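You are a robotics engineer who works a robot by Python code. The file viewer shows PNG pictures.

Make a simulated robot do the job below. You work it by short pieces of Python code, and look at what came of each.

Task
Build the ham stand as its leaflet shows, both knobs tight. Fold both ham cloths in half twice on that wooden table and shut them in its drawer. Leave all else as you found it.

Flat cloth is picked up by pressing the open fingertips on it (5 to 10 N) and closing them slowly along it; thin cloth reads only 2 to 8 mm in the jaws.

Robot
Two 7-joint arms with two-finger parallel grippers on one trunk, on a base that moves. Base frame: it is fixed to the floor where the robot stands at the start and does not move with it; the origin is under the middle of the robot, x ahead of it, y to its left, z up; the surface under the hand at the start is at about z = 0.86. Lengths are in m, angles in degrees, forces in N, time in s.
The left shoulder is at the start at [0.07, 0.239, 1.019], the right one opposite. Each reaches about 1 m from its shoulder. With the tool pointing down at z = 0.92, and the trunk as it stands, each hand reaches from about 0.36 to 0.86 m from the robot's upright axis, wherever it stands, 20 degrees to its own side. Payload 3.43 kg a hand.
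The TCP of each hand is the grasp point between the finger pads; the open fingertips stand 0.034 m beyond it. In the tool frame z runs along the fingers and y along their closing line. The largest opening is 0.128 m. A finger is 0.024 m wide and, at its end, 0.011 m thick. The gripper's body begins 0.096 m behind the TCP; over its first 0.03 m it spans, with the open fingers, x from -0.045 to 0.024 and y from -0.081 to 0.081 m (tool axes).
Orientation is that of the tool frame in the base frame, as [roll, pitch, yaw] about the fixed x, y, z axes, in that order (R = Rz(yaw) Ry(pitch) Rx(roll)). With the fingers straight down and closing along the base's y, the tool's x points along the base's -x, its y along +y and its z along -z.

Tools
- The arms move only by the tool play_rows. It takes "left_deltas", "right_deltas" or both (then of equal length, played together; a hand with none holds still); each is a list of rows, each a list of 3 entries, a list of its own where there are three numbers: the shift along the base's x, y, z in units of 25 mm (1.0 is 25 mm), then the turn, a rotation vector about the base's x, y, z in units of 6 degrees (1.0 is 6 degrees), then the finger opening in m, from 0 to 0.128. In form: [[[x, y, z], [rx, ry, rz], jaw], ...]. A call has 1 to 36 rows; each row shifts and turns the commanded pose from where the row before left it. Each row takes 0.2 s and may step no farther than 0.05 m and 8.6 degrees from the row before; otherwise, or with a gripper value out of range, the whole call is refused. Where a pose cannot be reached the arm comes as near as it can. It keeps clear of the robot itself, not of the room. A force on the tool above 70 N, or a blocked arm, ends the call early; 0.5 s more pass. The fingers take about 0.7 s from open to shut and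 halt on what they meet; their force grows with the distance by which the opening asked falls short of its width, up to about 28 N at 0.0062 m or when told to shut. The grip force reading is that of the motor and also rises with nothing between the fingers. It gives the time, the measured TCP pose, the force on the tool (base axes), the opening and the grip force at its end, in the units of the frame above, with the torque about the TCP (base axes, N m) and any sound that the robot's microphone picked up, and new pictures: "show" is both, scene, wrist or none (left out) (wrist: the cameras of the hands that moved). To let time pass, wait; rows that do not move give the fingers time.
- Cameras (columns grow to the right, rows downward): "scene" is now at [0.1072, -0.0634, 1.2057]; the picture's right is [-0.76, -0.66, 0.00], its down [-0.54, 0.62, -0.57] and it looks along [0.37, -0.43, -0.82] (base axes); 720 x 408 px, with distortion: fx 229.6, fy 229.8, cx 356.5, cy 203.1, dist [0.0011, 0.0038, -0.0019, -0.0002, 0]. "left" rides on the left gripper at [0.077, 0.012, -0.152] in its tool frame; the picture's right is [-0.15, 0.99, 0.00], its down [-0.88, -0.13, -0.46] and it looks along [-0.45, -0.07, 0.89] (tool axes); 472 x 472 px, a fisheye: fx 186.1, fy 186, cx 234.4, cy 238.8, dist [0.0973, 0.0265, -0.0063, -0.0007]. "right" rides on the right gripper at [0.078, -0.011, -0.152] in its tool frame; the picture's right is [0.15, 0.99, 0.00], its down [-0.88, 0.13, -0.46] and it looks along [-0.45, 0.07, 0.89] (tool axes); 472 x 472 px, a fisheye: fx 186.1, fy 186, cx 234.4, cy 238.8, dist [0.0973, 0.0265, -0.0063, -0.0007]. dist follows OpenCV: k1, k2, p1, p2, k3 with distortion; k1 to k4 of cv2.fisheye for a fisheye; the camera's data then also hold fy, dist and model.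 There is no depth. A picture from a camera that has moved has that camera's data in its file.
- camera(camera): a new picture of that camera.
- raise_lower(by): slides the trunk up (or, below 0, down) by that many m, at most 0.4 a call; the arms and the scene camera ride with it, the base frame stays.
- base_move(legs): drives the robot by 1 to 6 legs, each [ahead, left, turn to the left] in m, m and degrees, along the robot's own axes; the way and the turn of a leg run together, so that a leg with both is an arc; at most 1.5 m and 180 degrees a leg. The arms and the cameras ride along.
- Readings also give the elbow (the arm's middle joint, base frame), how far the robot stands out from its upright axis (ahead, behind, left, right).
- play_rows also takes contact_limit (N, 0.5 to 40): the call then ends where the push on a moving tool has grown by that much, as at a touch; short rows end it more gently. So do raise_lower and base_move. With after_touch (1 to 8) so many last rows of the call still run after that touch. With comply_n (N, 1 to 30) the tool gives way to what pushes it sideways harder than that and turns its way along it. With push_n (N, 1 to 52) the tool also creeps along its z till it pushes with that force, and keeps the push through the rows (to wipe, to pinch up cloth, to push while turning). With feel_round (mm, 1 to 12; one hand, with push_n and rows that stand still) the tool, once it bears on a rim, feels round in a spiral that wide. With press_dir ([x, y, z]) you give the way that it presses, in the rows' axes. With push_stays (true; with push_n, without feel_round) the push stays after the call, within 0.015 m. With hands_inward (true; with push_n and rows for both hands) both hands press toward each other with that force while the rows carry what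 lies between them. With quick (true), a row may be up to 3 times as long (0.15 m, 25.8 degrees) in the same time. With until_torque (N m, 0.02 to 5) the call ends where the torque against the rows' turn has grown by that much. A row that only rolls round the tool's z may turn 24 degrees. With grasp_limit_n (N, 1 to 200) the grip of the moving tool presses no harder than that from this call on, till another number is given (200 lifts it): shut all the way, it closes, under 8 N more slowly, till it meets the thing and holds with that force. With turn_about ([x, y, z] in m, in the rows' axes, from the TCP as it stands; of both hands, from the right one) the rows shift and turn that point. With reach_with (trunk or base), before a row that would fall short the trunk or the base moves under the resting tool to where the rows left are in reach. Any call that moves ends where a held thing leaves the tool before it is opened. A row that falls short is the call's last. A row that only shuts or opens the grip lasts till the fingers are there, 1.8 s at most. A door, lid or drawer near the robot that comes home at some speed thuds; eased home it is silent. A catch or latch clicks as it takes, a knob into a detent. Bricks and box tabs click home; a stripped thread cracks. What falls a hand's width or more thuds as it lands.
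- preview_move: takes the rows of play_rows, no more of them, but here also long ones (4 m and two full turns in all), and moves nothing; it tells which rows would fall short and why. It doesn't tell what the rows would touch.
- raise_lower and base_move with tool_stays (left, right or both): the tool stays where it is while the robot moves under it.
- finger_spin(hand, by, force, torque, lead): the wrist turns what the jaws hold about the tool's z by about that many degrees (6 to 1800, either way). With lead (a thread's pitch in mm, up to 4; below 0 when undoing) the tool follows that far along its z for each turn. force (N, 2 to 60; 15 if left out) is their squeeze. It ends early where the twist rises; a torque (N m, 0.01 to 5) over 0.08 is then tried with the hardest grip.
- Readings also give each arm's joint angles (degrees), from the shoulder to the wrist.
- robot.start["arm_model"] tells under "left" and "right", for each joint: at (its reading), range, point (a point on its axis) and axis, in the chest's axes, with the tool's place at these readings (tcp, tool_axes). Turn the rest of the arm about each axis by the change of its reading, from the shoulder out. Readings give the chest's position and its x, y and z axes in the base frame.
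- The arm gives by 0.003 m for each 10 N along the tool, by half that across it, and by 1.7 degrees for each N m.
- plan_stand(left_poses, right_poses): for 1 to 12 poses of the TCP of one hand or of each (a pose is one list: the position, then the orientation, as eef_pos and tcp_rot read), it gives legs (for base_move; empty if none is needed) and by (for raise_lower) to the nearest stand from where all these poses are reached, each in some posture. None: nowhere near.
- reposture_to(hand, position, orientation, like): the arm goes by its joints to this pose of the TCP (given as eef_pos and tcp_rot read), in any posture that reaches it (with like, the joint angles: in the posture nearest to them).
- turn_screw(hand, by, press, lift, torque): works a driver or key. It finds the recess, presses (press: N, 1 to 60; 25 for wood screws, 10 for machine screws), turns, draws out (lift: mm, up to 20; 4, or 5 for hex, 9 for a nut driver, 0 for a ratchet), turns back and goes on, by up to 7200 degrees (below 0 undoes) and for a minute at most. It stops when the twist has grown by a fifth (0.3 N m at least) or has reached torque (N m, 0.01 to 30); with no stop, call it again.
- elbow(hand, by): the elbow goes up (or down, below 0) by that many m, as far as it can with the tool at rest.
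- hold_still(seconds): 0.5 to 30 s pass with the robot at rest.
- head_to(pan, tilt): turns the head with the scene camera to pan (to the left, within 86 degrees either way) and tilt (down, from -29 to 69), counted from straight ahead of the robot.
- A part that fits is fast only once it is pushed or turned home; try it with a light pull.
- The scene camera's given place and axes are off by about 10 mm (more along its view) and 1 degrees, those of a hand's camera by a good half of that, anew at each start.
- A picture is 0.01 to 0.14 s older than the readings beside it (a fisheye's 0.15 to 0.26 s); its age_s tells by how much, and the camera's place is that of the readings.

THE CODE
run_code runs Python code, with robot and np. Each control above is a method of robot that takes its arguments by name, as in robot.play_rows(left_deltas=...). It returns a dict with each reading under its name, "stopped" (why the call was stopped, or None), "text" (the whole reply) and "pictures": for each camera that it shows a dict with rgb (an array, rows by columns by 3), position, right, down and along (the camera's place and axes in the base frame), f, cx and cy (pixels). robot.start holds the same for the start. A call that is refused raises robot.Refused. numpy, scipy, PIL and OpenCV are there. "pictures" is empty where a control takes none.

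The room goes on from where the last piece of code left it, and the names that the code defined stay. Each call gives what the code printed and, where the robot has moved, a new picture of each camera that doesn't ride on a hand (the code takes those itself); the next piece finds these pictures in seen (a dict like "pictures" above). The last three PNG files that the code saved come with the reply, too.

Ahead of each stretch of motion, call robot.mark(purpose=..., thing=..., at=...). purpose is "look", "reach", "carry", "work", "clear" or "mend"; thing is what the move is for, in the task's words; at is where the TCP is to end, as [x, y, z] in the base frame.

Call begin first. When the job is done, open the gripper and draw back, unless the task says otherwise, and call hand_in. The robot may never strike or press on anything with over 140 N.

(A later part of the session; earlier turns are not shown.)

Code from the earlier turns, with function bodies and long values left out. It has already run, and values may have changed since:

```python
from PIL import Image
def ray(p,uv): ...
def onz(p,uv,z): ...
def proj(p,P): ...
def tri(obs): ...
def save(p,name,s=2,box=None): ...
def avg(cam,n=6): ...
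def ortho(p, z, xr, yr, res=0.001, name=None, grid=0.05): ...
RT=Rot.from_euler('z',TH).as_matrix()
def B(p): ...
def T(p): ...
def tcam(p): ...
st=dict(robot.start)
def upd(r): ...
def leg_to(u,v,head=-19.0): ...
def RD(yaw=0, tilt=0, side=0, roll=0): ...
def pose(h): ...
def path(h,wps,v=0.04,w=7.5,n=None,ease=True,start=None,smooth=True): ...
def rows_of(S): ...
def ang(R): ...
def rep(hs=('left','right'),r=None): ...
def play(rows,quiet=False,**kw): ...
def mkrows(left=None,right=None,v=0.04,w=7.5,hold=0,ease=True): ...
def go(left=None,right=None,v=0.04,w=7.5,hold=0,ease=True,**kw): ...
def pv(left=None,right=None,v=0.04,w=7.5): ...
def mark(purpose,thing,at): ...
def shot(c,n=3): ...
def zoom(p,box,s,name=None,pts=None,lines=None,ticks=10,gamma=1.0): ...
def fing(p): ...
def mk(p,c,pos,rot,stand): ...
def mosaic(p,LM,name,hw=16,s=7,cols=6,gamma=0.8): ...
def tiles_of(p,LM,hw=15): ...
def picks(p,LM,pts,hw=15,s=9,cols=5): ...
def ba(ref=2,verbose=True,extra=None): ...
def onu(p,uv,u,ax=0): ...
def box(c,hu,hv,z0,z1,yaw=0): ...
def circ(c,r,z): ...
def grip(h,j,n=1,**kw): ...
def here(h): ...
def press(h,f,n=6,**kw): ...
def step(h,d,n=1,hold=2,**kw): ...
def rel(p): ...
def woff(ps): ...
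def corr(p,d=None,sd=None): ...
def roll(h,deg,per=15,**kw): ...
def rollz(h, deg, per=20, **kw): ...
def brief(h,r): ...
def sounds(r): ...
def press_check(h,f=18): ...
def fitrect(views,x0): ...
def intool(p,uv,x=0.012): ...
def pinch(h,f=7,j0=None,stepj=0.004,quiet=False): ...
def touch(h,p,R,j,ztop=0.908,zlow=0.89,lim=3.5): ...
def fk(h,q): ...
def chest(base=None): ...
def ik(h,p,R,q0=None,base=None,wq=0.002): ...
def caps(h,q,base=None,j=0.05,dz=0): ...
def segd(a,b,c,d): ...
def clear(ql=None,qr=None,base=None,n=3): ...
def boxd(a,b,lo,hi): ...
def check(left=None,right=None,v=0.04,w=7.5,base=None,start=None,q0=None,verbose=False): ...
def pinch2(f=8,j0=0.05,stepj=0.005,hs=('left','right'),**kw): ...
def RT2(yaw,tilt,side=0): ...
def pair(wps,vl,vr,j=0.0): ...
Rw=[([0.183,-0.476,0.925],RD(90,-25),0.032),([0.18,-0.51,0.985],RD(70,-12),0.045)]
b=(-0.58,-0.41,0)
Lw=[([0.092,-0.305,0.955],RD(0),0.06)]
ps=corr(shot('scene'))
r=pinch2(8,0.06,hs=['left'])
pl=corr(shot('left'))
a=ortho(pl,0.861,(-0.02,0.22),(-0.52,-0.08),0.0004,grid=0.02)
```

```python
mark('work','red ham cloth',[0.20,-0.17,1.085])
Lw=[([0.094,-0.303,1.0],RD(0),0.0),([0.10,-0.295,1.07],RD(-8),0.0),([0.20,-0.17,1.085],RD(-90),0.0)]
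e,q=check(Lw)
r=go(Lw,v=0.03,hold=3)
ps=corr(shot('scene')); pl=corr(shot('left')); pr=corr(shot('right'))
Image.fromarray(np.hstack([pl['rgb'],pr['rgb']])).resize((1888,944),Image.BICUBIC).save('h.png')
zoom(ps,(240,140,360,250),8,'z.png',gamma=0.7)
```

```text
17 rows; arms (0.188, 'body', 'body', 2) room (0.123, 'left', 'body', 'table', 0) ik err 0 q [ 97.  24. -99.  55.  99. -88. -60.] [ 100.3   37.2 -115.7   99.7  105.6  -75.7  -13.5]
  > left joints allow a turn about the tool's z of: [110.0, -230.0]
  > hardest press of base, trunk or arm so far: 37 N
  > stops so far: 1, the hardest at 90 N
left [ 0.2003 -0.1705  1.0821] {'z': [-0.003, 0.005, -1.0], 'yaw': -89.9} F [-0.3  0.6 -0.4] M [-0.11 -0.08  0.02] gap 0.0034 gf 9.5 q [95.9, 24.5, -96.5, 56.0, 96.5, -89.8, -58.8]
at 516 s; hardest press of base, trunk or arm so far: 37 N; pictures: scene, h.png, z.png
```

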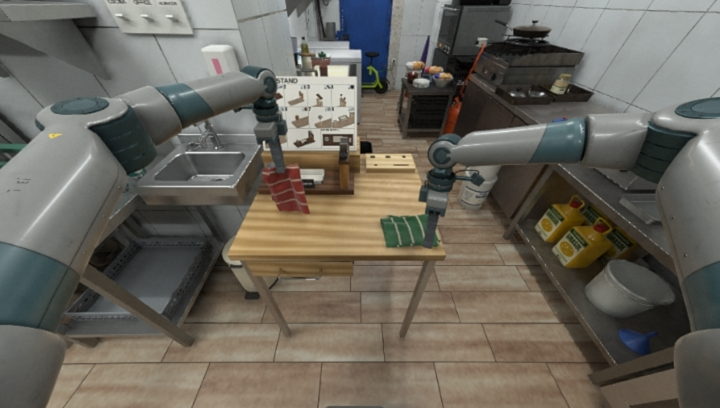

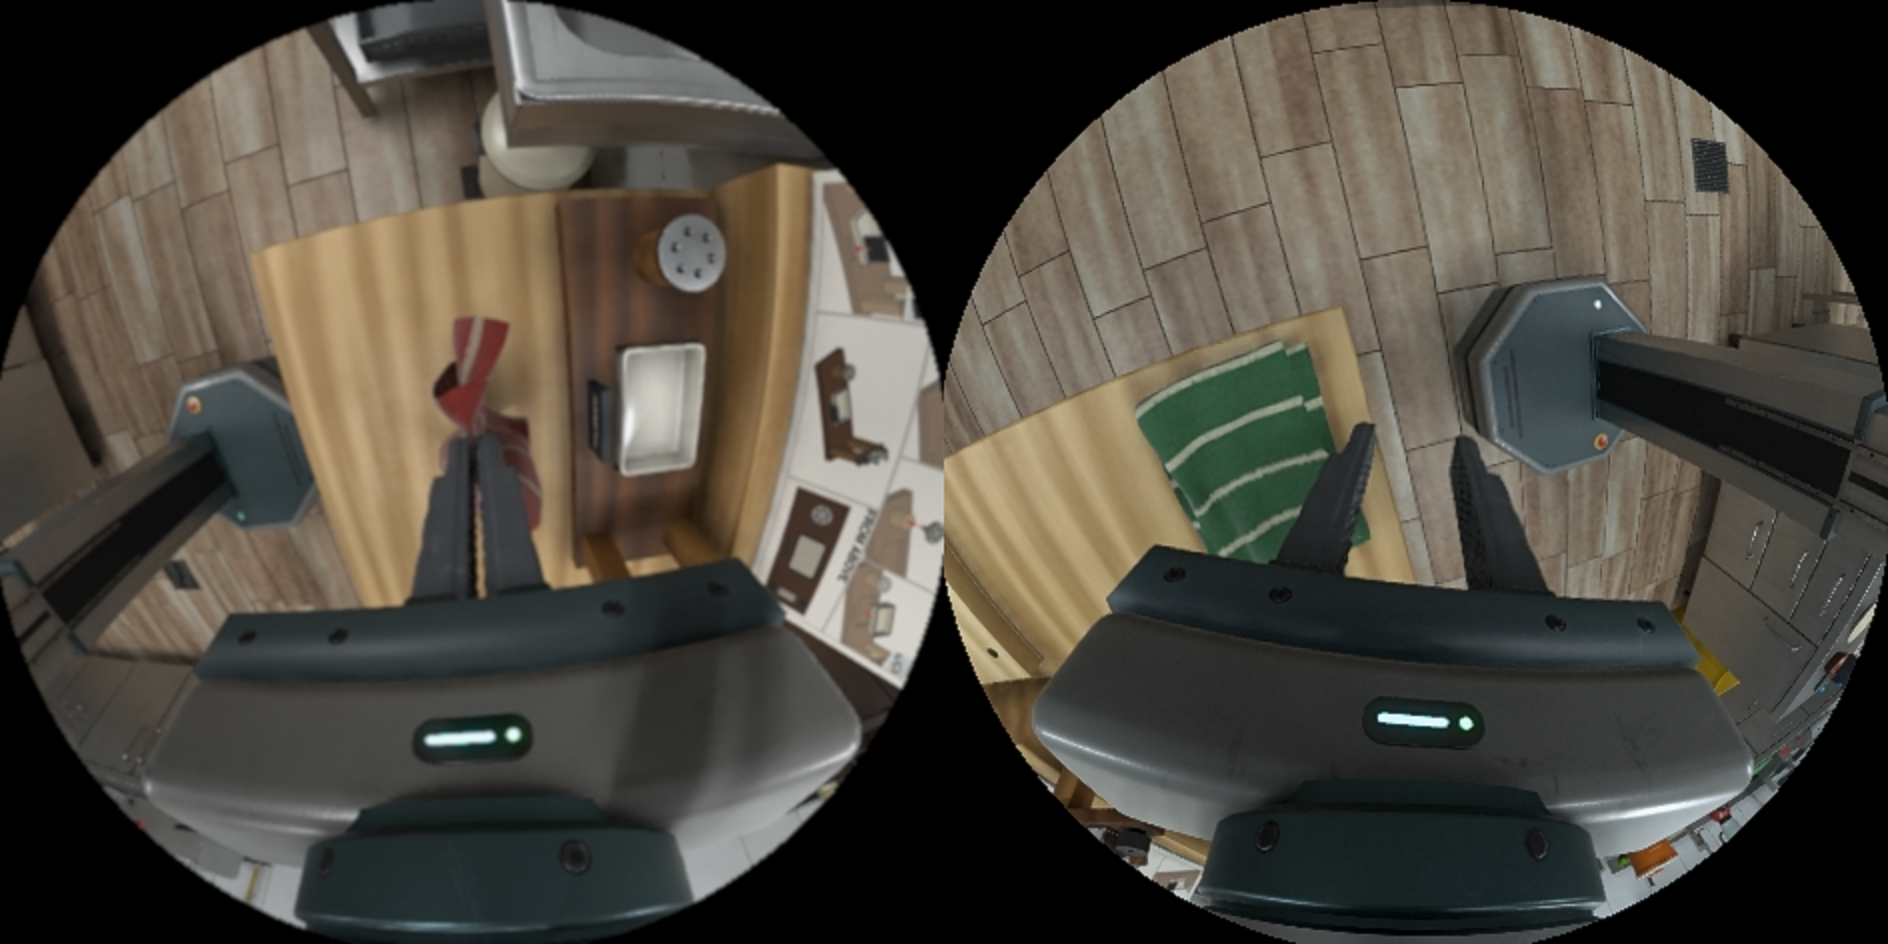

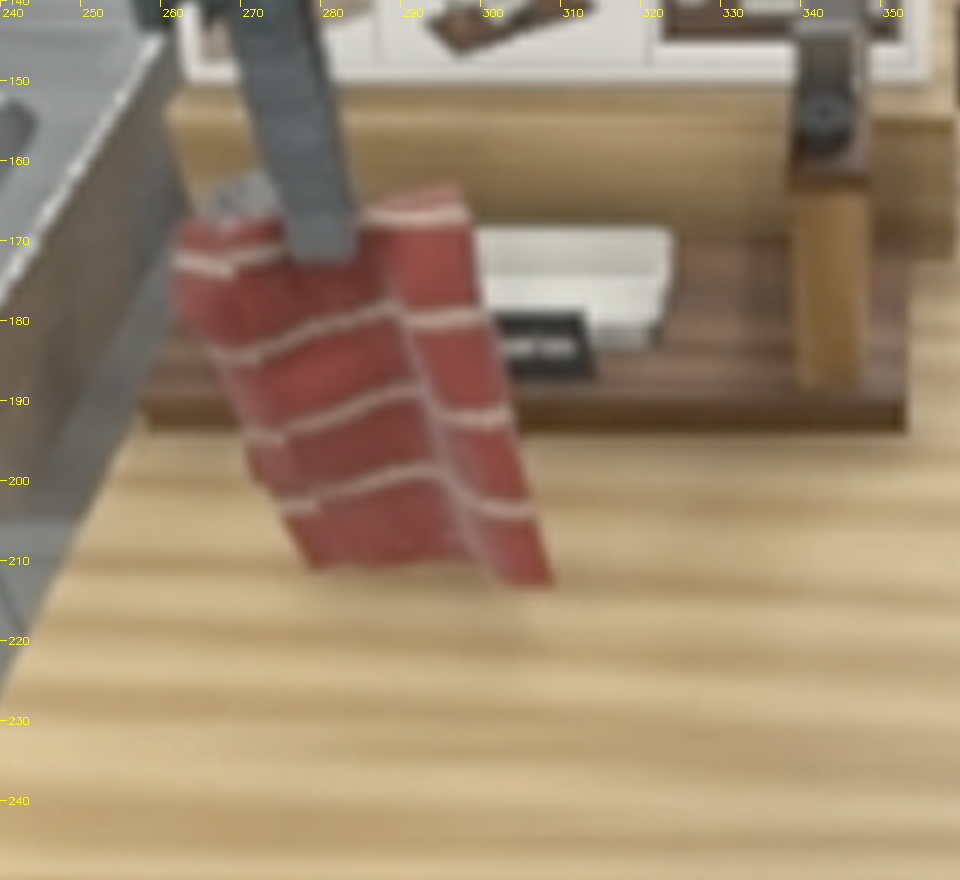

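```python
vv=-0.145
Lw=[([0.225,-0.15,1.072],RD(-90,10),0.0),([0.21,vv,1.05],RD(-90,13),0.0),([0.165,vv,1.022],RD(-90,19),0.0),([0.11,vv,0.977],RD(-90,27),0.0),([0.06,vv,0.932],RD(-90,36),0.0),([0.03,vv,0.911],RD(-90,45),0.0),([0.012,vv,0.904],RD(-90,50),0.0)]
e,q=check(Lw)
mark('work','red ham cloth',[0.012,vv,0.904])
r=go(Lw,v=0.025,hold=2)
ps=corr(shot('scene')); pl=corr(shot('left'))
a=ortho(pl,0.865,(-0.03,0.25),(-0.27,-0.02),0.0004,grid=0.02)
b=ortho(ps,0.865,(-0.03,0.25),(-0.27,-0.02),0.0004,grid=0.02)
Image.fromarray((255*(np.hstack([a,b])/255.)**0.7).astype(np.uint8)).save('o.png')
Image.fromarray(pl['rgb']).resize((944,944),Image.BICUBIC).save('h.png')
```

```text
10 rows; arms (0.355, 'upper', 'upper', 0) room (0.097, 'left', 'body', 'table', 9) ik err 0 q [  66.   55. -102.  127.    6.  -71.    5.] [ 100.5   37.3 -115.7  100.   105.7  -75.8  -13.4]
  > left joints allow a turn about the tool's z of: [210.0, -270.0]
  > hardest press of base, trunk or arm so far: 37 N
  > stops so far: 1, the hardest at 90 N
left [ 0.0115 -0.1447  0.9035] {'z': [0.764, 0.001, -0.645], 'yaw': -89.9} F [1.3 0.9 0.2] M [-0.06  0.11 -0.14] gap 0.0034 gf 10.4 q [69.8, 54.7, -107.2, 127.0, 5.8, -70.4, 8.0]
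at 519 s; hardest press of base, trunk or arm so far: 37 N; pictures: scene, o.png, h.png
```

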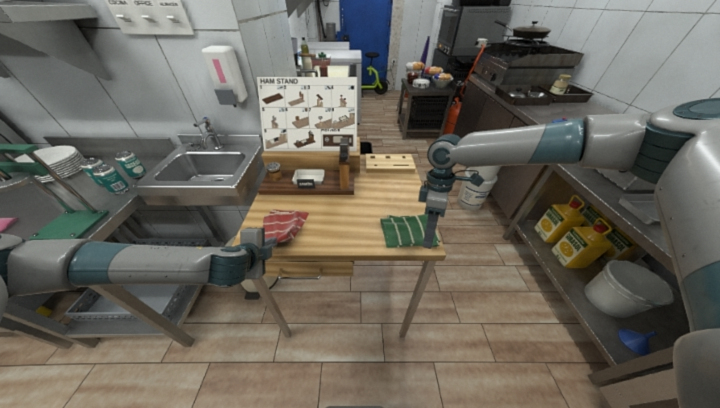

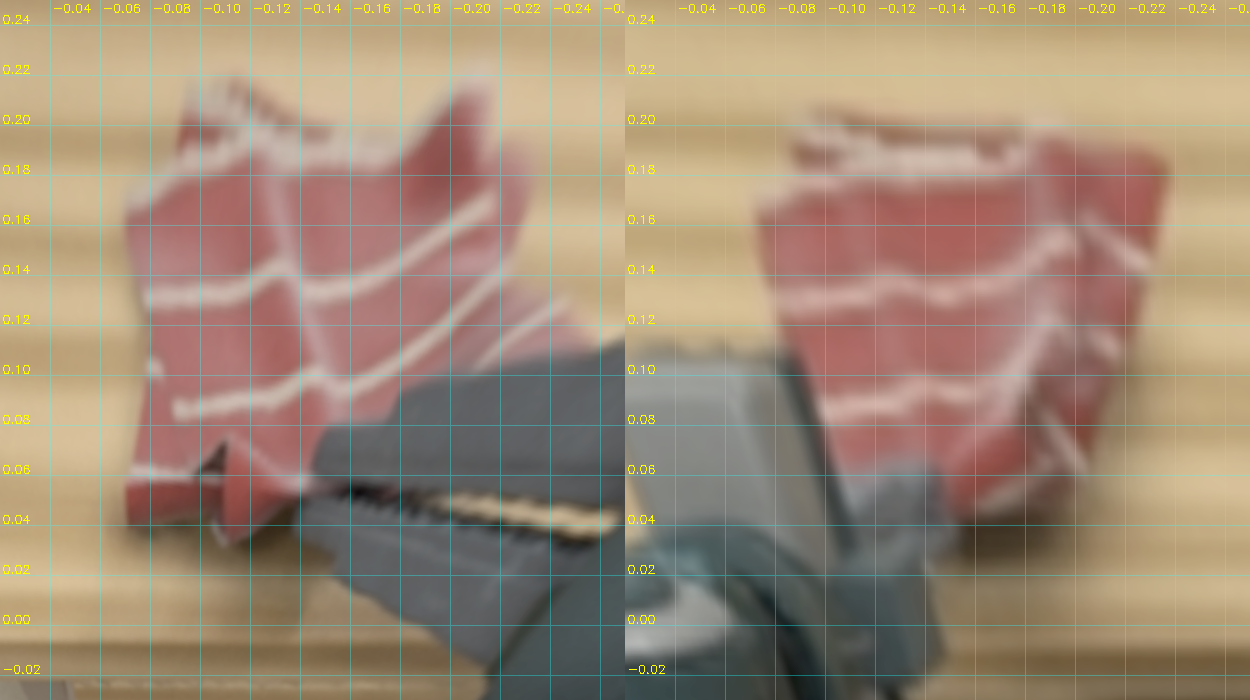

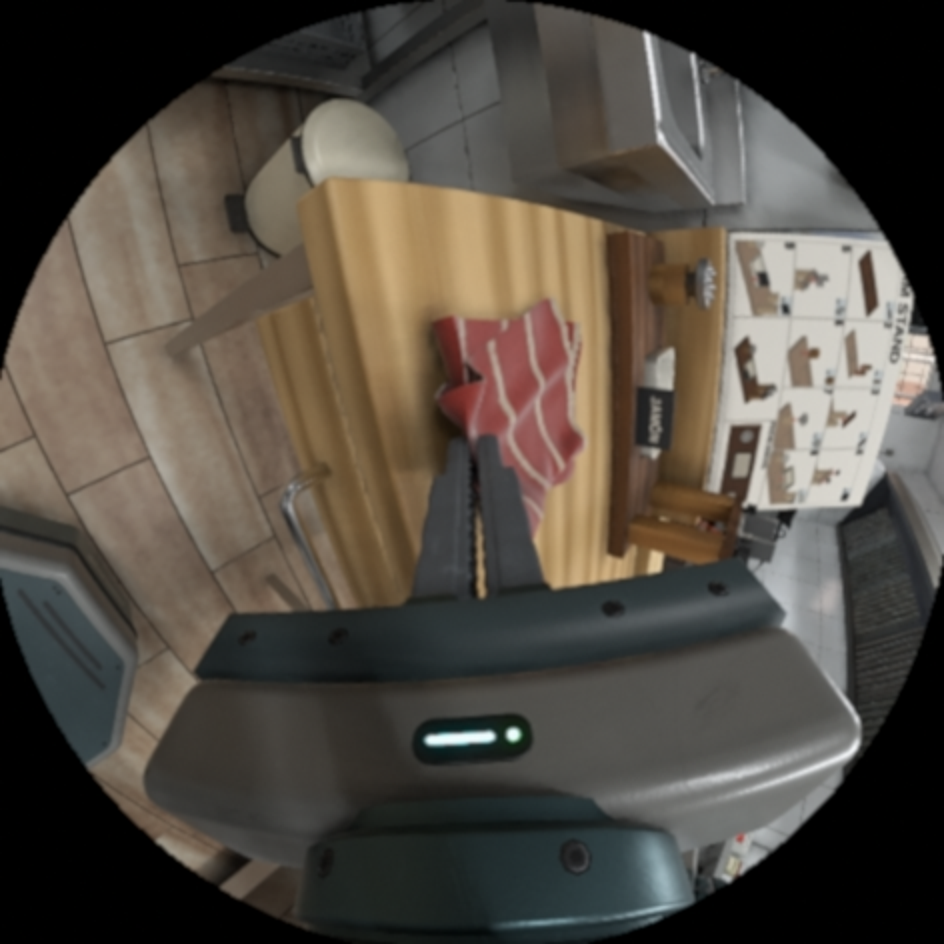

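```python
mark('work','red ham cloth',[-0.008,vv,0.904])
r=go(left=[([-0.008,vv,0.904],RD(-90,50),0.0)],v=0.012,quiet=True)
mark('clear','red ham cloth',[-0.07,-0.17,0.94])
grip('left',0.03,quiet=True)
r=go(left=[([-0.035,vv,0.915],RD(-90,50),0.03),([-0.07,-0.17,0.94],RD(-90,45),0.04)],v=0.03,hold=2)
ps=corr(shot('scene',6)); pl=corr(shot('left',4)); pr=corr(shot('right'))
a=ortho(pl,0.865,(-0.03,0.25),(-0.27,-0.02),0.0004,grid=0.02)
b=ortho(ps,0.865,(-0.03,0.25),(-0.27,-0.02),0.0004,grid=0.02)
Image.fromarray((255*(np.hstack([a,b])/255.)**0.7).astype(np.uint8)).save('o.png')
zoom(pl,(200,120,350,270),6,'h.png',gamma=0.8)
zoom(ps,(240,195,330,260),12,'z.png',gamma=0.8)
```

```text
> left joints allow a turn about the tool's z of: [210.0, -270.0]
  > hardest press of base, trunk or arm so far: 37 N
  > stops so far: 1, the hardest at 90 N
left [-0.0703 -0.17    0.94  ] {'z': [0.71, -0.002, -0.705], 'yaw': -89.8} F [ 0.9  1.  -0.1] M [-0.09  0.04 -0.13] gap 0.0406 gf 0.0 q [70.7, 54.9, -106.8, 142.1, 11.3, -84.1, 8.8]
at 523 s; hardest press of base, trunk or arm so far: 37 N; pictures: scene, o.png, h.png, z.png
```

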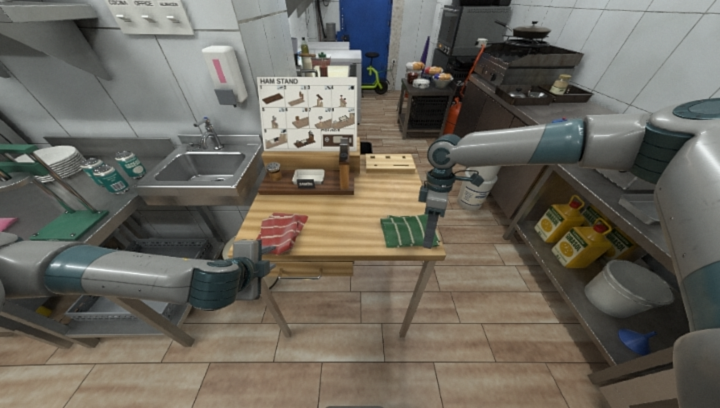

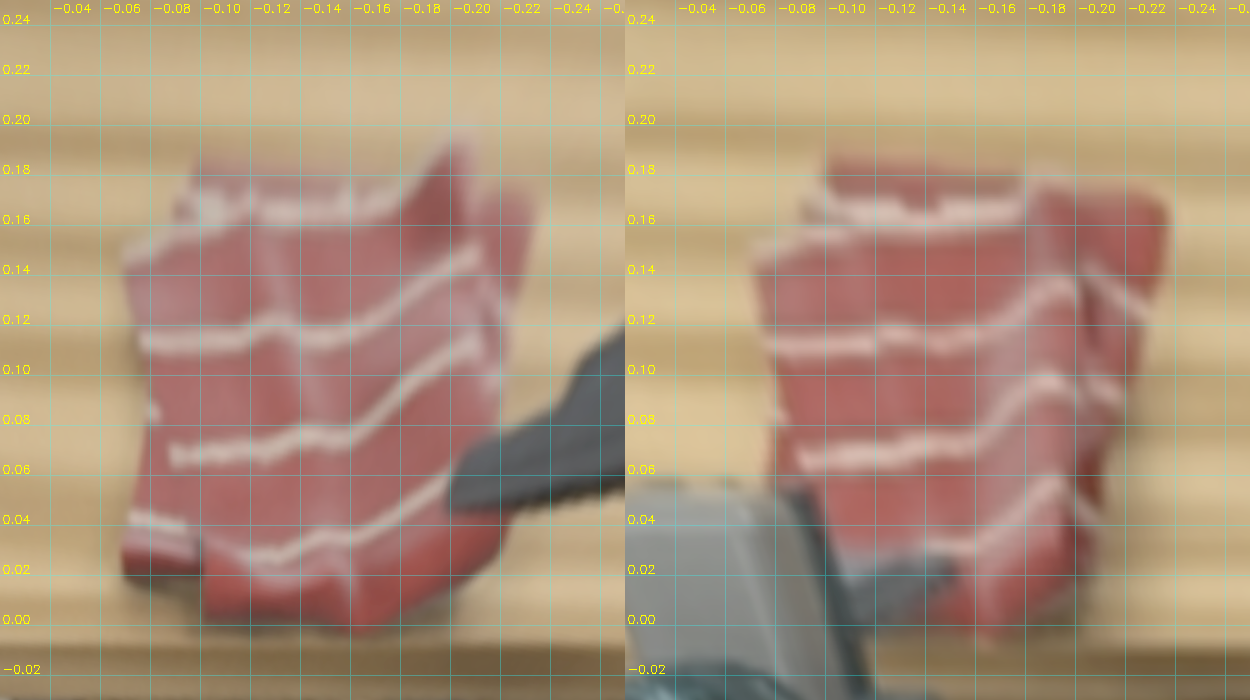

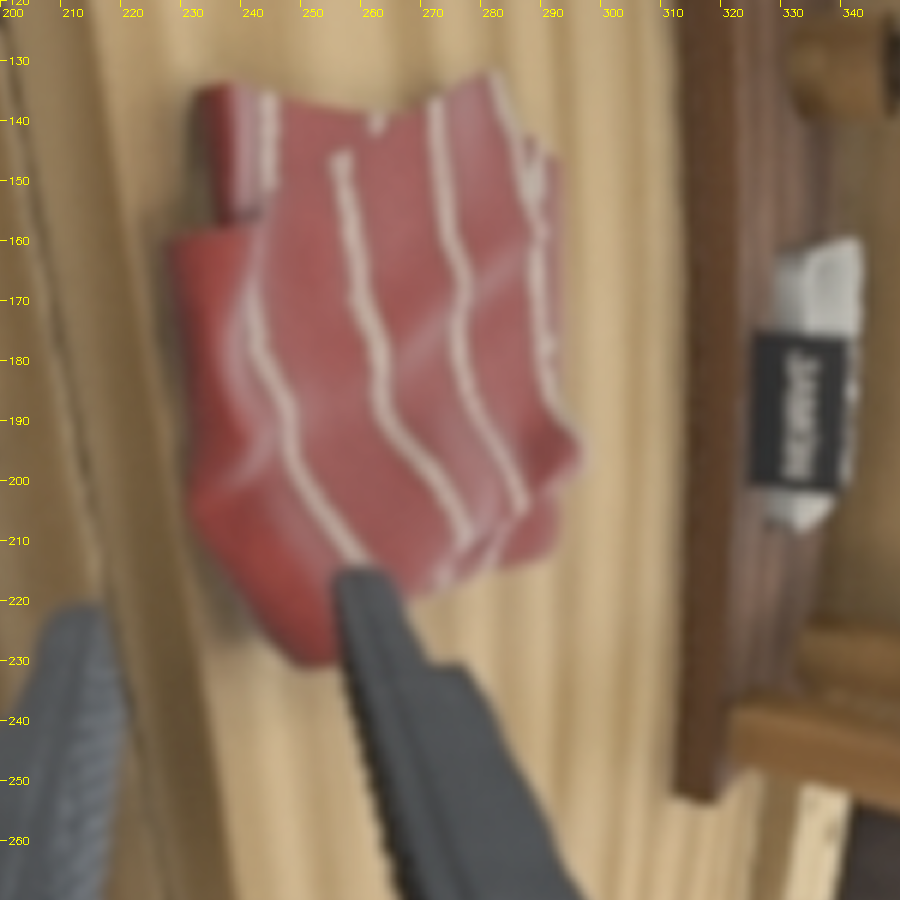

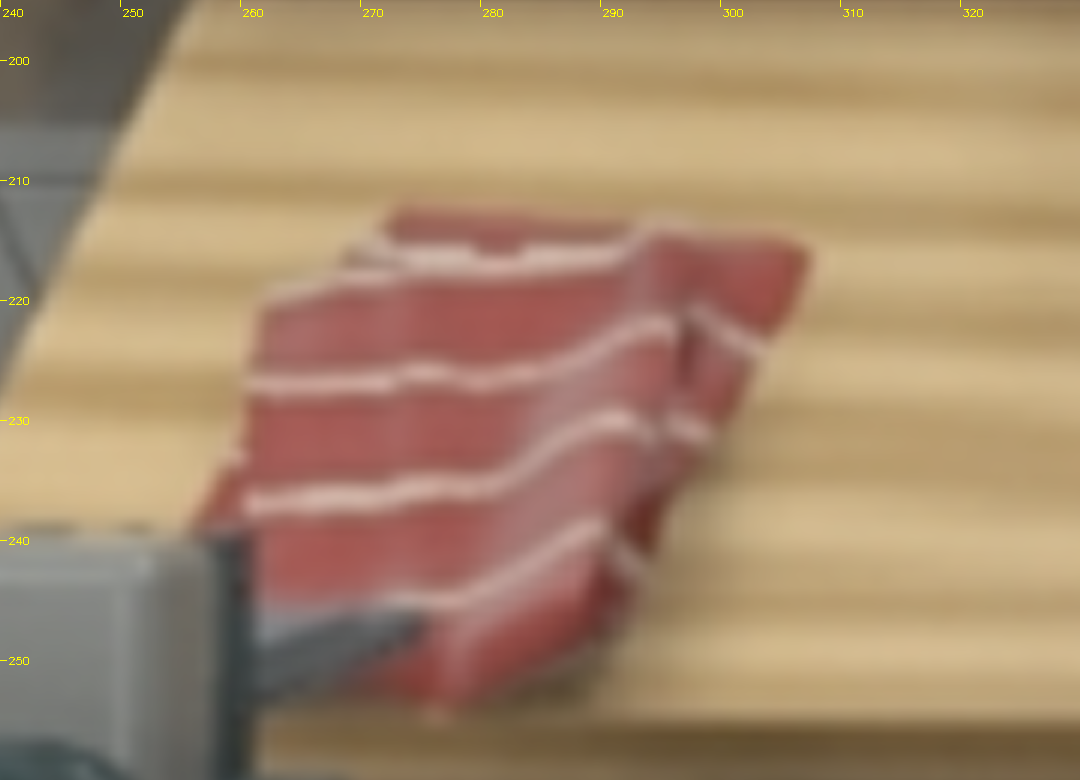

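```python
pl=corr(shot('left',10)); ps=corr(shot('scene',10))
for n,a,b in [('top corner',(281.5,131.5),(261.8,219.3)),('2nd corner',(288,142.5),(268.5,215.7)),('bottom corner',(293,145.5),(272.5,212.3)),('far peak',(298,195.5),(294.5,213.5)),('bottom right',(292.5,211),(307.7,216)),('s1 top R',(287,205),(295.5,222)),('s2 top R',(278,210),(291.5,229.7)),('spine tip',(232,205),(276.5,254.5)),('s1 L',(272.5,135.5),(260.3,227)),('s2 L',(256.7,145),(260.3,237))]:
    print(n,tri([(pl,a),(ps,b)]))
zoom(pl,(255,125,305,175),18,'h.png',gamma=0.8)
zoom(ps,(252,205,312,245),18,'z.png',gamma=0.8)
```

```text
top corner (array([ 0.1545, -0.067 ,  0.8597]), [0.0007, 0.0007])
2nd corner (array([ 0.1704, -0.0884,  0.8627]), [0.0007, 0.0007])
bottom corner (array([ 0.1929, -0.0962,  0.86  ]), [0.0006, 0.0006])
far peak (array([ 0.1614, -0.1923,  0.8838]), [0.0002, 0.0002])
bottom right (array([ 0.1742, -0.2348,  0.8607]), [0.0023, 0.0023])
s1 top R (array([ 0.1239, -0.2019,  0.8788]), [0.0004, 0.0004])
s2 top R (array([ 0.082 , -0.1972,  0.8853]), [0.0007, 0.0007])
spine tip (array([-0.0053, -0.1631,  0.8661]), [0.0017, 0.0017])
s1 L (array([ 0.1124, -0.0748,  0.8654]), [0.0008, 0.0008])
s2 L (array([ 0.0681, -0.0877,  0.8637]), [0.0012, 0.0012])
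at 523 s; hardest press of base, trunk or arm so far: 37 N; pictures: h.png, z.png
```

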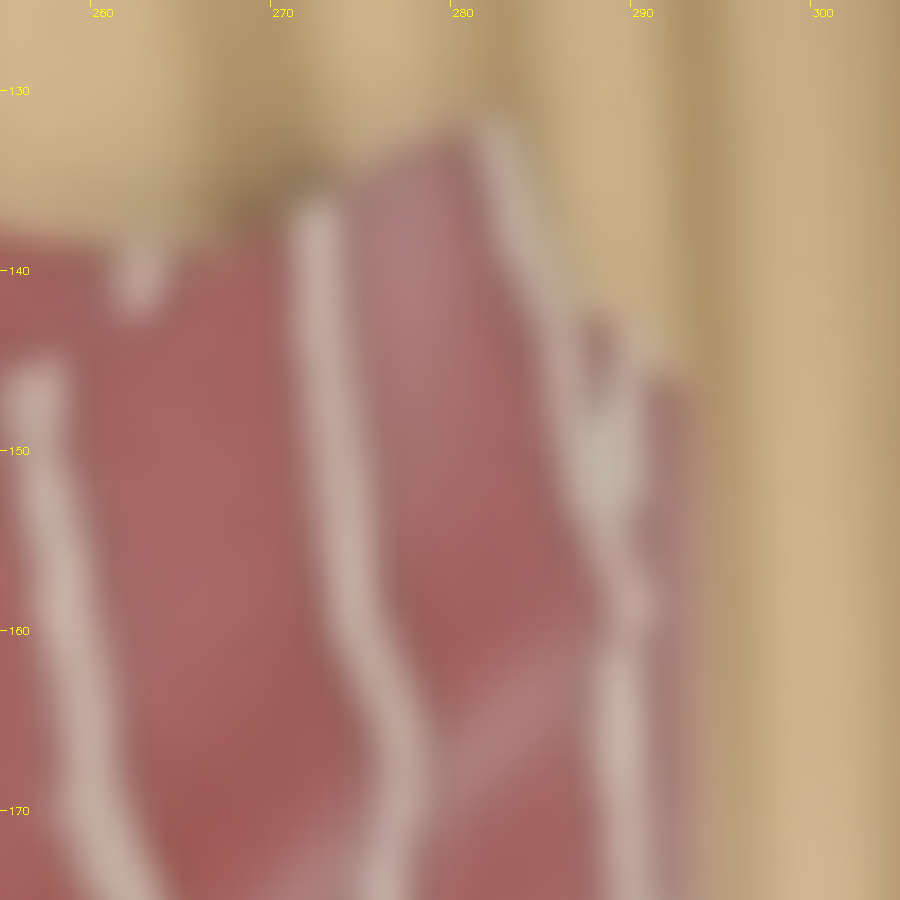

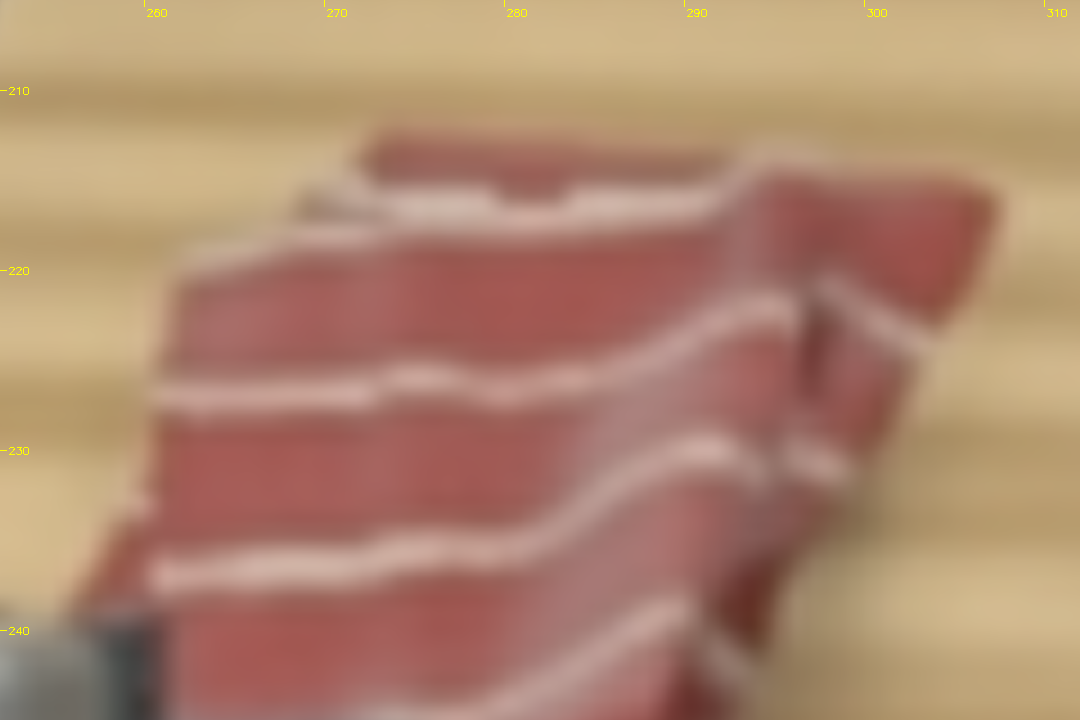

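```python
dirn=np.array([0.67,-0.742,0]); Bp=np.array([0.04,-0.078,0])
Rs=RD(-138,1.05,-1.15)
p0=Bp+0.0375*dirn
Lw=[([-0.03,-0.15,0.965],RD(-100,30),0.05),([p0[0],p0[1],0.95],Rs,0.064)]
e,q=check(Lw); pv(Lw)
ft=lambda c:[c+a*0.012*np.array([0.742,0.67,0])+b*0.0055*dirn+[0,0,0.865] for a,b in[(1,1),(1,-1),(-1,-1),(-1,1),(1,1)]]
zoom(pl,(200,120,350,270),6,'h.png',gamma=0.8,lines=[ft(Bp),ft(Bp+0.075*dirn),ft(Bp+0.115*dirn)])
```

```text
10 rows; arms (0.341, 'body', 'body', 0) room (0.167, 'left', 'body', 'table', 7) ik err 0 q [  91.   45. -106.   92.   90.  -73.  -92.] [ 100.2   37.2 -115.7   99.6  105.7  -75.7  -13.6]
10 rows: every row is in reach
at 523 s; hardest press of base, trunk or arm so far: 37 N; pictures: scene, h.png
```

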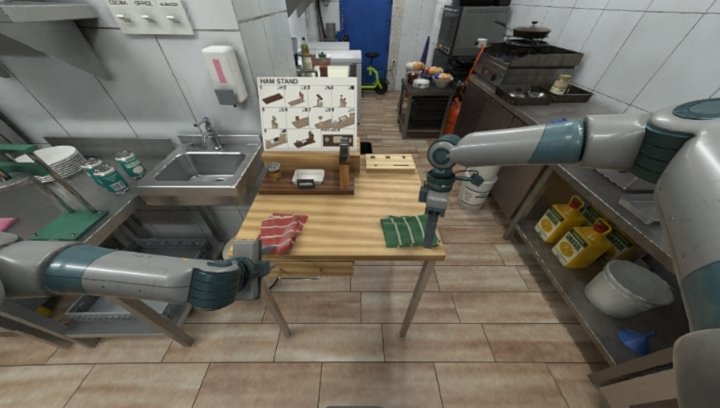

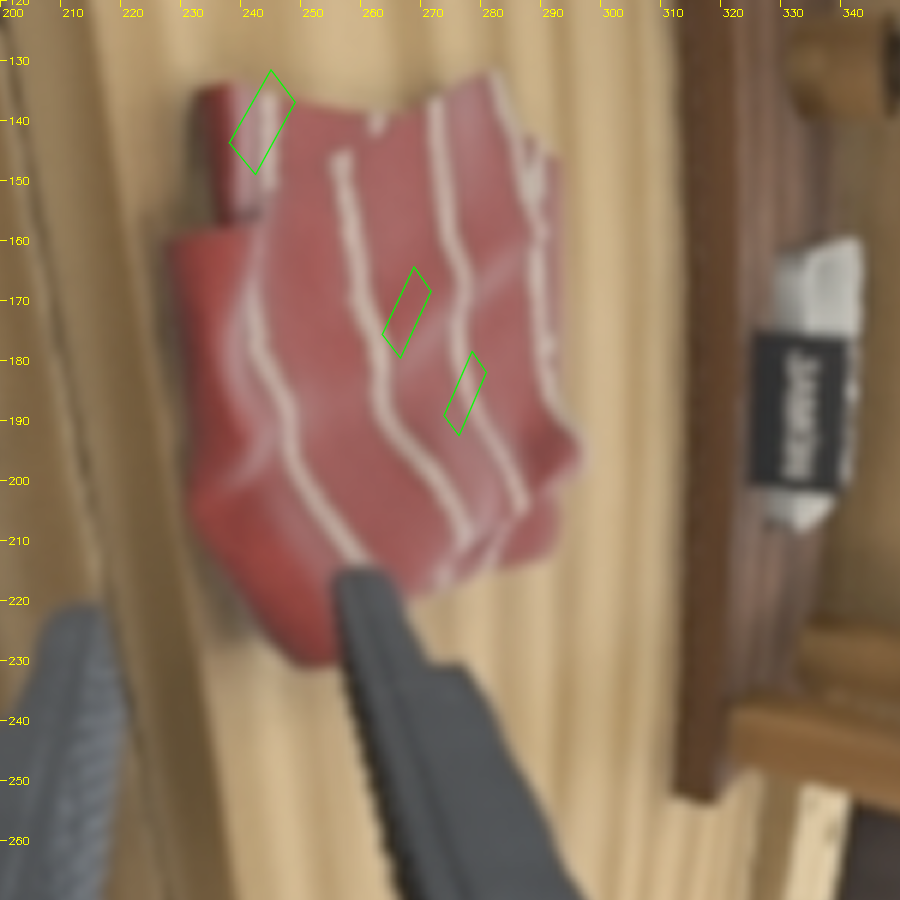

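```python
mark('mend','red ham cloth',[p0[0],p0[1],0.95])
r=go(Lw,hold=2)
pl=corr(shot('left',6))
a=ortho(pl,0.865,(-0.03,0.25),(-0.27,-0.02),0.0003,grid=0.02)
Image.fromarray((255*(a/255.)**0.7).astype(np.uint8)).save('o.png')
ps=corr(shot('scene',6)); zoom(ps,(240,195,330,265),12,'z.png',gamma=0.8)
```

```text
> left joints allow a turn about the tool's z of: [80.0, -260.0]
  > hardest press of base, trunk or arm so far: 37 N
  > stops so far: 1, the hardest at 90 N
left [ 0.0657 -0.1069  0.9504] {'z': [0.016, -0.018, -1.0], 'yaw': -138.2} F [-0.6  0.8 -0.3] M [-0.15 -0.12  0.  ] gap 0.0636 gf 0.0 q [92.4, 45.2, -108.8, 92.3, 90.9, -71.3, -91.4]
at 526 s; hardest press of base, trunk or arm so far: 37 N; pictures: scene, o.png, z.png
```

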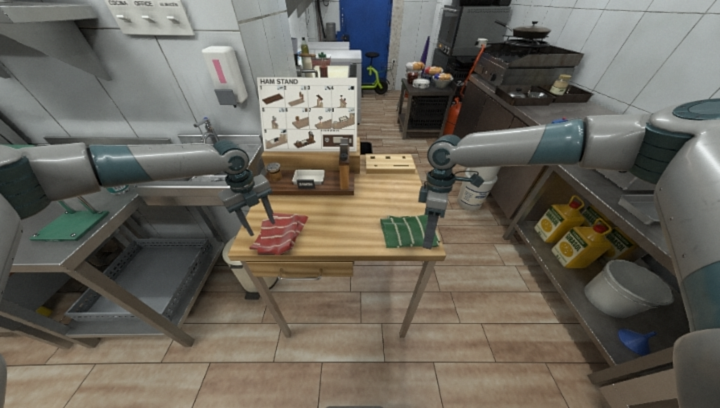

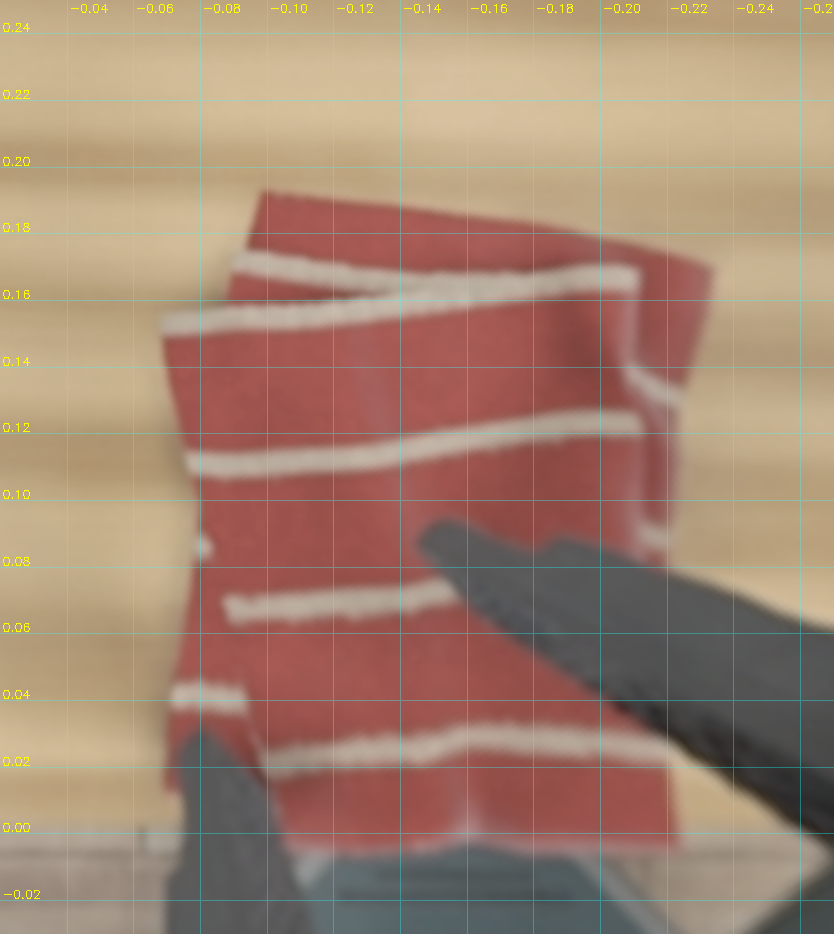

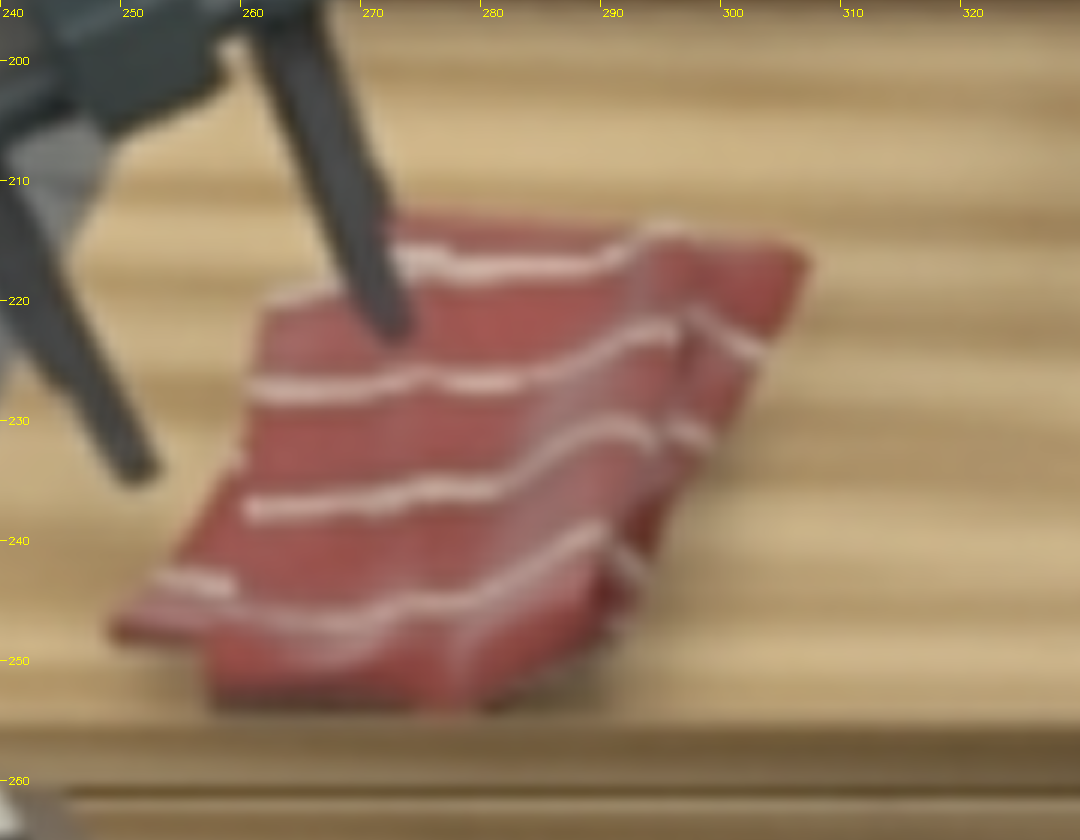

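```python
M0=np.array(st['left_moment'])@RT; F0=np.array(st['left_force'])@RT
mark('mend','red ham cloth',[p0[0],p0[1],0.898])
go(left=[([p0[0]-0.0005,p0[1]+0.0005,0.92],Rs,0.064),([p0[0]-0.0005,p0[1]+0.0005,0.902],Rs,0.064)],v=0.016,hold=1,quiet=True)
r=press('left',5,n=5)
M=np.array(st['left_moment'])@RT-M0; F=np.array(st['left_force'])@RT-F0
print(F,M,'load offset along dir',(np.array([-M[1],M[0],0])@dirn)/F[2])
```

```text
> left joints allow a turn about the tool's z of: [80.0, -260.0]
  > hardest press of base, trunk or arm so far: 37 N
  > stops so far: 1, the hardest at 90 N
left [ 0.0652 -0.1056  0.8974] {'z': [0.015, -0.014, -1.0], 'yaw': -138.2} F [-0.5  0.9  5.8] M [0.01 0.11 0.01] gap 0.0636 gf 0.1 q [87.8, 43.8, -110.4, 89.5, 88.3, -66.6, -91.8]
[0.0946 0.0326 6.1   ] [0.1527 0.2324 0.01  ] load offset along dir -0.04409222901727112
at 528 s; hardest press of base, trunk or arm so far: 37 N; pictures: scene
```

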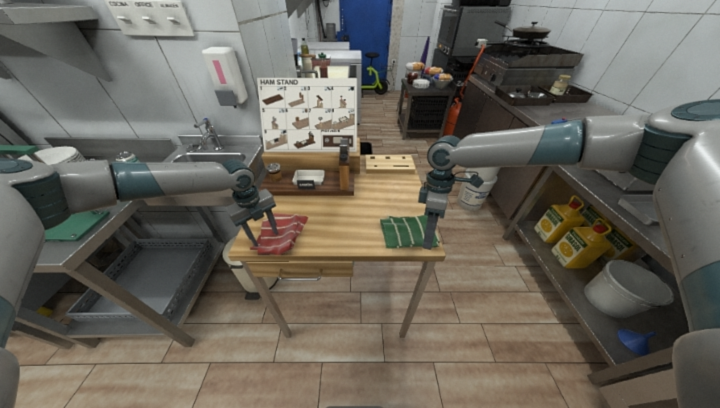

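```python
ax=np.cross([0,0,1],dirn)   # positive turn lowers the +dirn side
rv=RT@(ax*1.0/6)
rows=[[[0,0,0],[float(x) for x in rv],0.064]]+[[[0,0,0],[0,0,0],0.064]]*3
r=play({'left':rows},push_n=5)
M=np.array(st['left_moment'])@RT-M0; F=np.array(st['left_force'])@RT-F0
print(F,M,'load offset along dir',(np.array([-M[1],M[0],0])@dirn)/F[2])
```

```text
> left joints allow a turn about the tool's z of: [80.0, -260.0]
  > hardest press of base, trunk or arm so far: 37 N
  > stops so far: 1, the hardest at 90 N
left [ 0.0653 -0.1059  0.8973] {'z': [0.007, -0.008, -1.0], 'yaw': -138.2} F [0.1 0.7 4.6] M [-0.12 -0.12  0.  ] gap 0.0636 gf 0.5 q [87.9, 43.4, -110.5, 89.2, 88.4, -67.2, -91.7]
[ 0.6975 -0.1829  4.9   ] [0.0284 0.0098 0.    ] load offset along dir -0.005630849672944823
at 529 s; hardest press of base, trunk or arm so far: 37 N; pictures: scene
```

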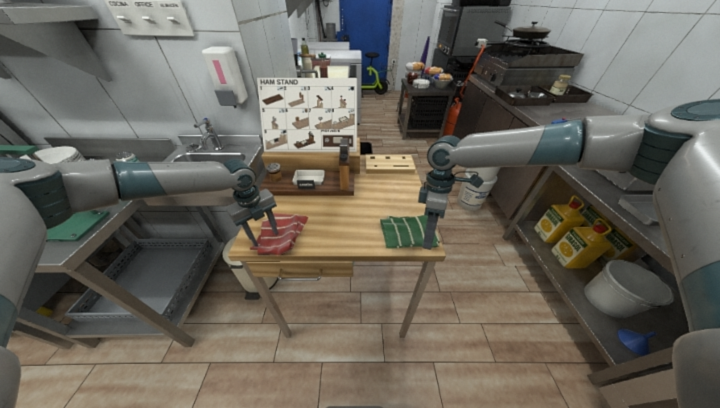

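```python
mark('mend','red ham cloth',p0+0.0175*dirn+[0,0,0.897])
d=RT@(dirn*0.0025)/0.025
rows=[[[float(x) for x in d],[0,0,0],0.064]]+[[[float(x) for x in d],[0,0,0],0.064+0.005*(i+1)] for i in range(6)]+[[[0,0,0],[0,0,0],0.099]]*2
r=play({'left':rows},push_n=5)
M=np.array(st['left_moment'])@RT-M0; F=np.array(st['left_force'])@RT-F0
print(F,M,'load offset along dir',(np.array([-M[1],M[0],0])@dirn)/F[2])
pl=corr(shot('left',6))
a=ortho(pl,0.865,(-0.03,0.25),(-0.27,-0.02),0.0003,grid=0.02)
Image.fromarray((255*(a/255.)**0.7).astype(np.uint8)).save('o.png')
ps=corr(shot('scene',6)); zoom(ps,(240,195,330,265),12,'z.png',gamma=0.8)
```

```text
> left joints allow a turn about the tool's z of: [80.0, -260.0]
  > hardest press of base, trunk or arm so far: 37 N
  > stops so far: 1, the hardest at 90 N
left [ 0.0773 -0.1183  0.8971] {'z': [0.005, -0.008, -1.0], 'yaw': -138.1} F [-0.6  2.   5.3] M [-0.04  0.05  0.01] gap 0.0991 gf 0.0 q [87.4, 41.1, -109.8, 86.5, 89.3, -67.8, -92.3]
[0.0201 1.1703 5.6   ] [0.109 0.175 0.01 ] load offset along dir -0.035375577715843085
at 531 s; hardest press of base, trunk or arm so far: 37 N; pictures: scene, o.png, z.png
```

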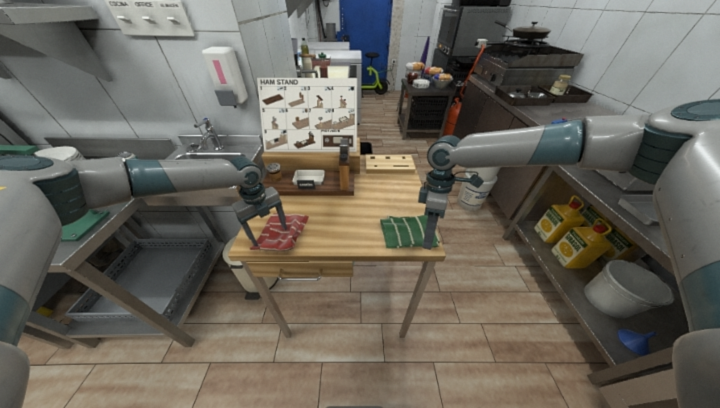

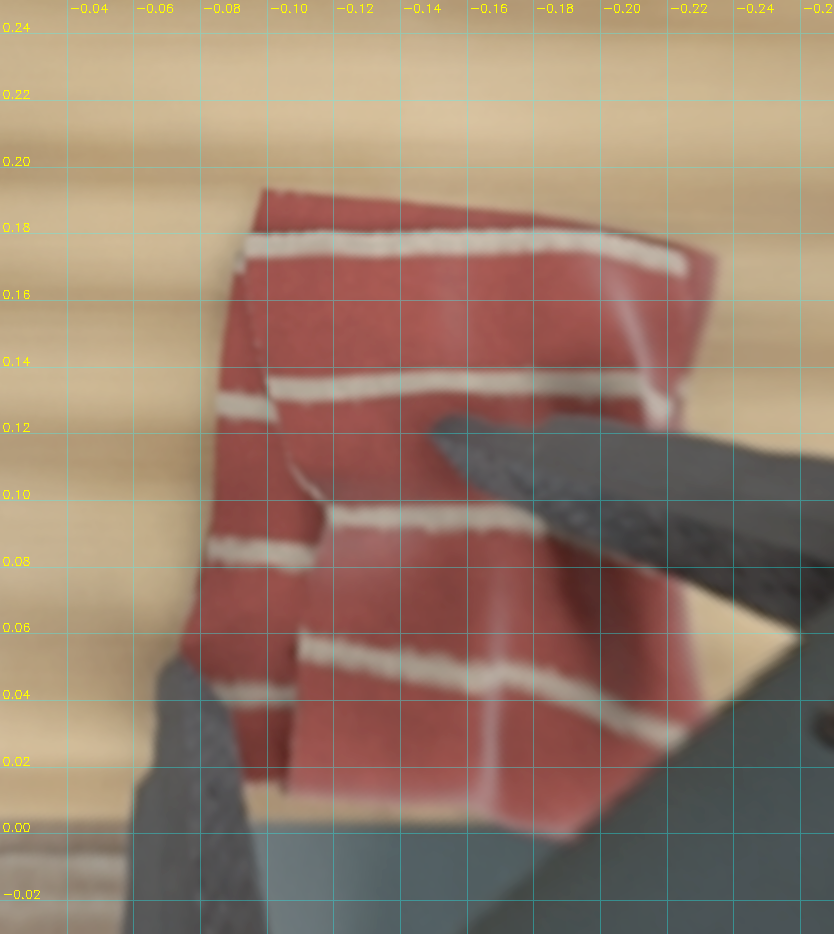

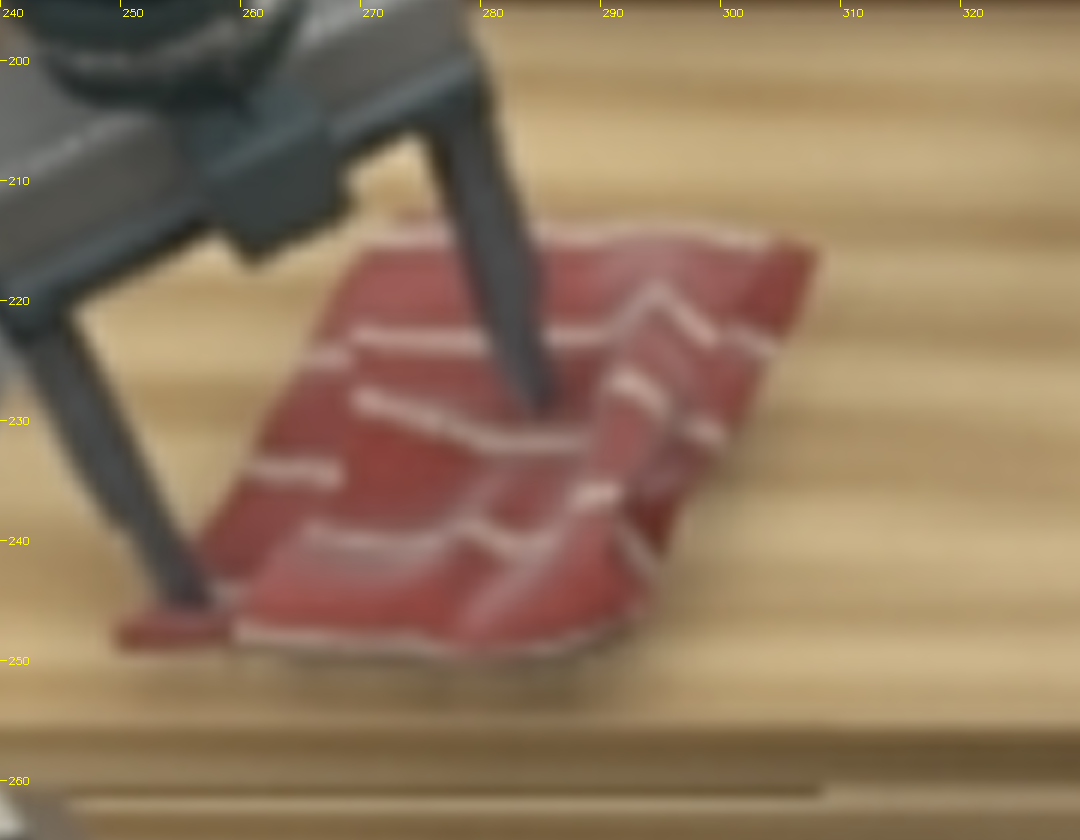

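```python
Lw=[([0.077,-0.118,0.945],RD(-136),0.095),([-0.04,-0.18,0.945],RD(-105,15),0.05),([-0.095,-0.222,0.87],RD(-90,35),0.032),([-0.095,-0.225,0.83],RD(-90,45),0.032)]
e,q=check(Lw); pv(Lw)
```

```text
12 rows; arms (0.303, 'body', 'body', 8) room (0.117, 'left', 'body', 'table', 0) ik err 0 q [  59.   42. -114.  131.   -2.  -87.   17.] [ 100.    37.2 -115.8   99.7  105.4  -75.4  -13.5]
12 rows: every row is in reach
at 531 s; hardest press of base, trunk or arm so far: 37 N; pictures: scene
```

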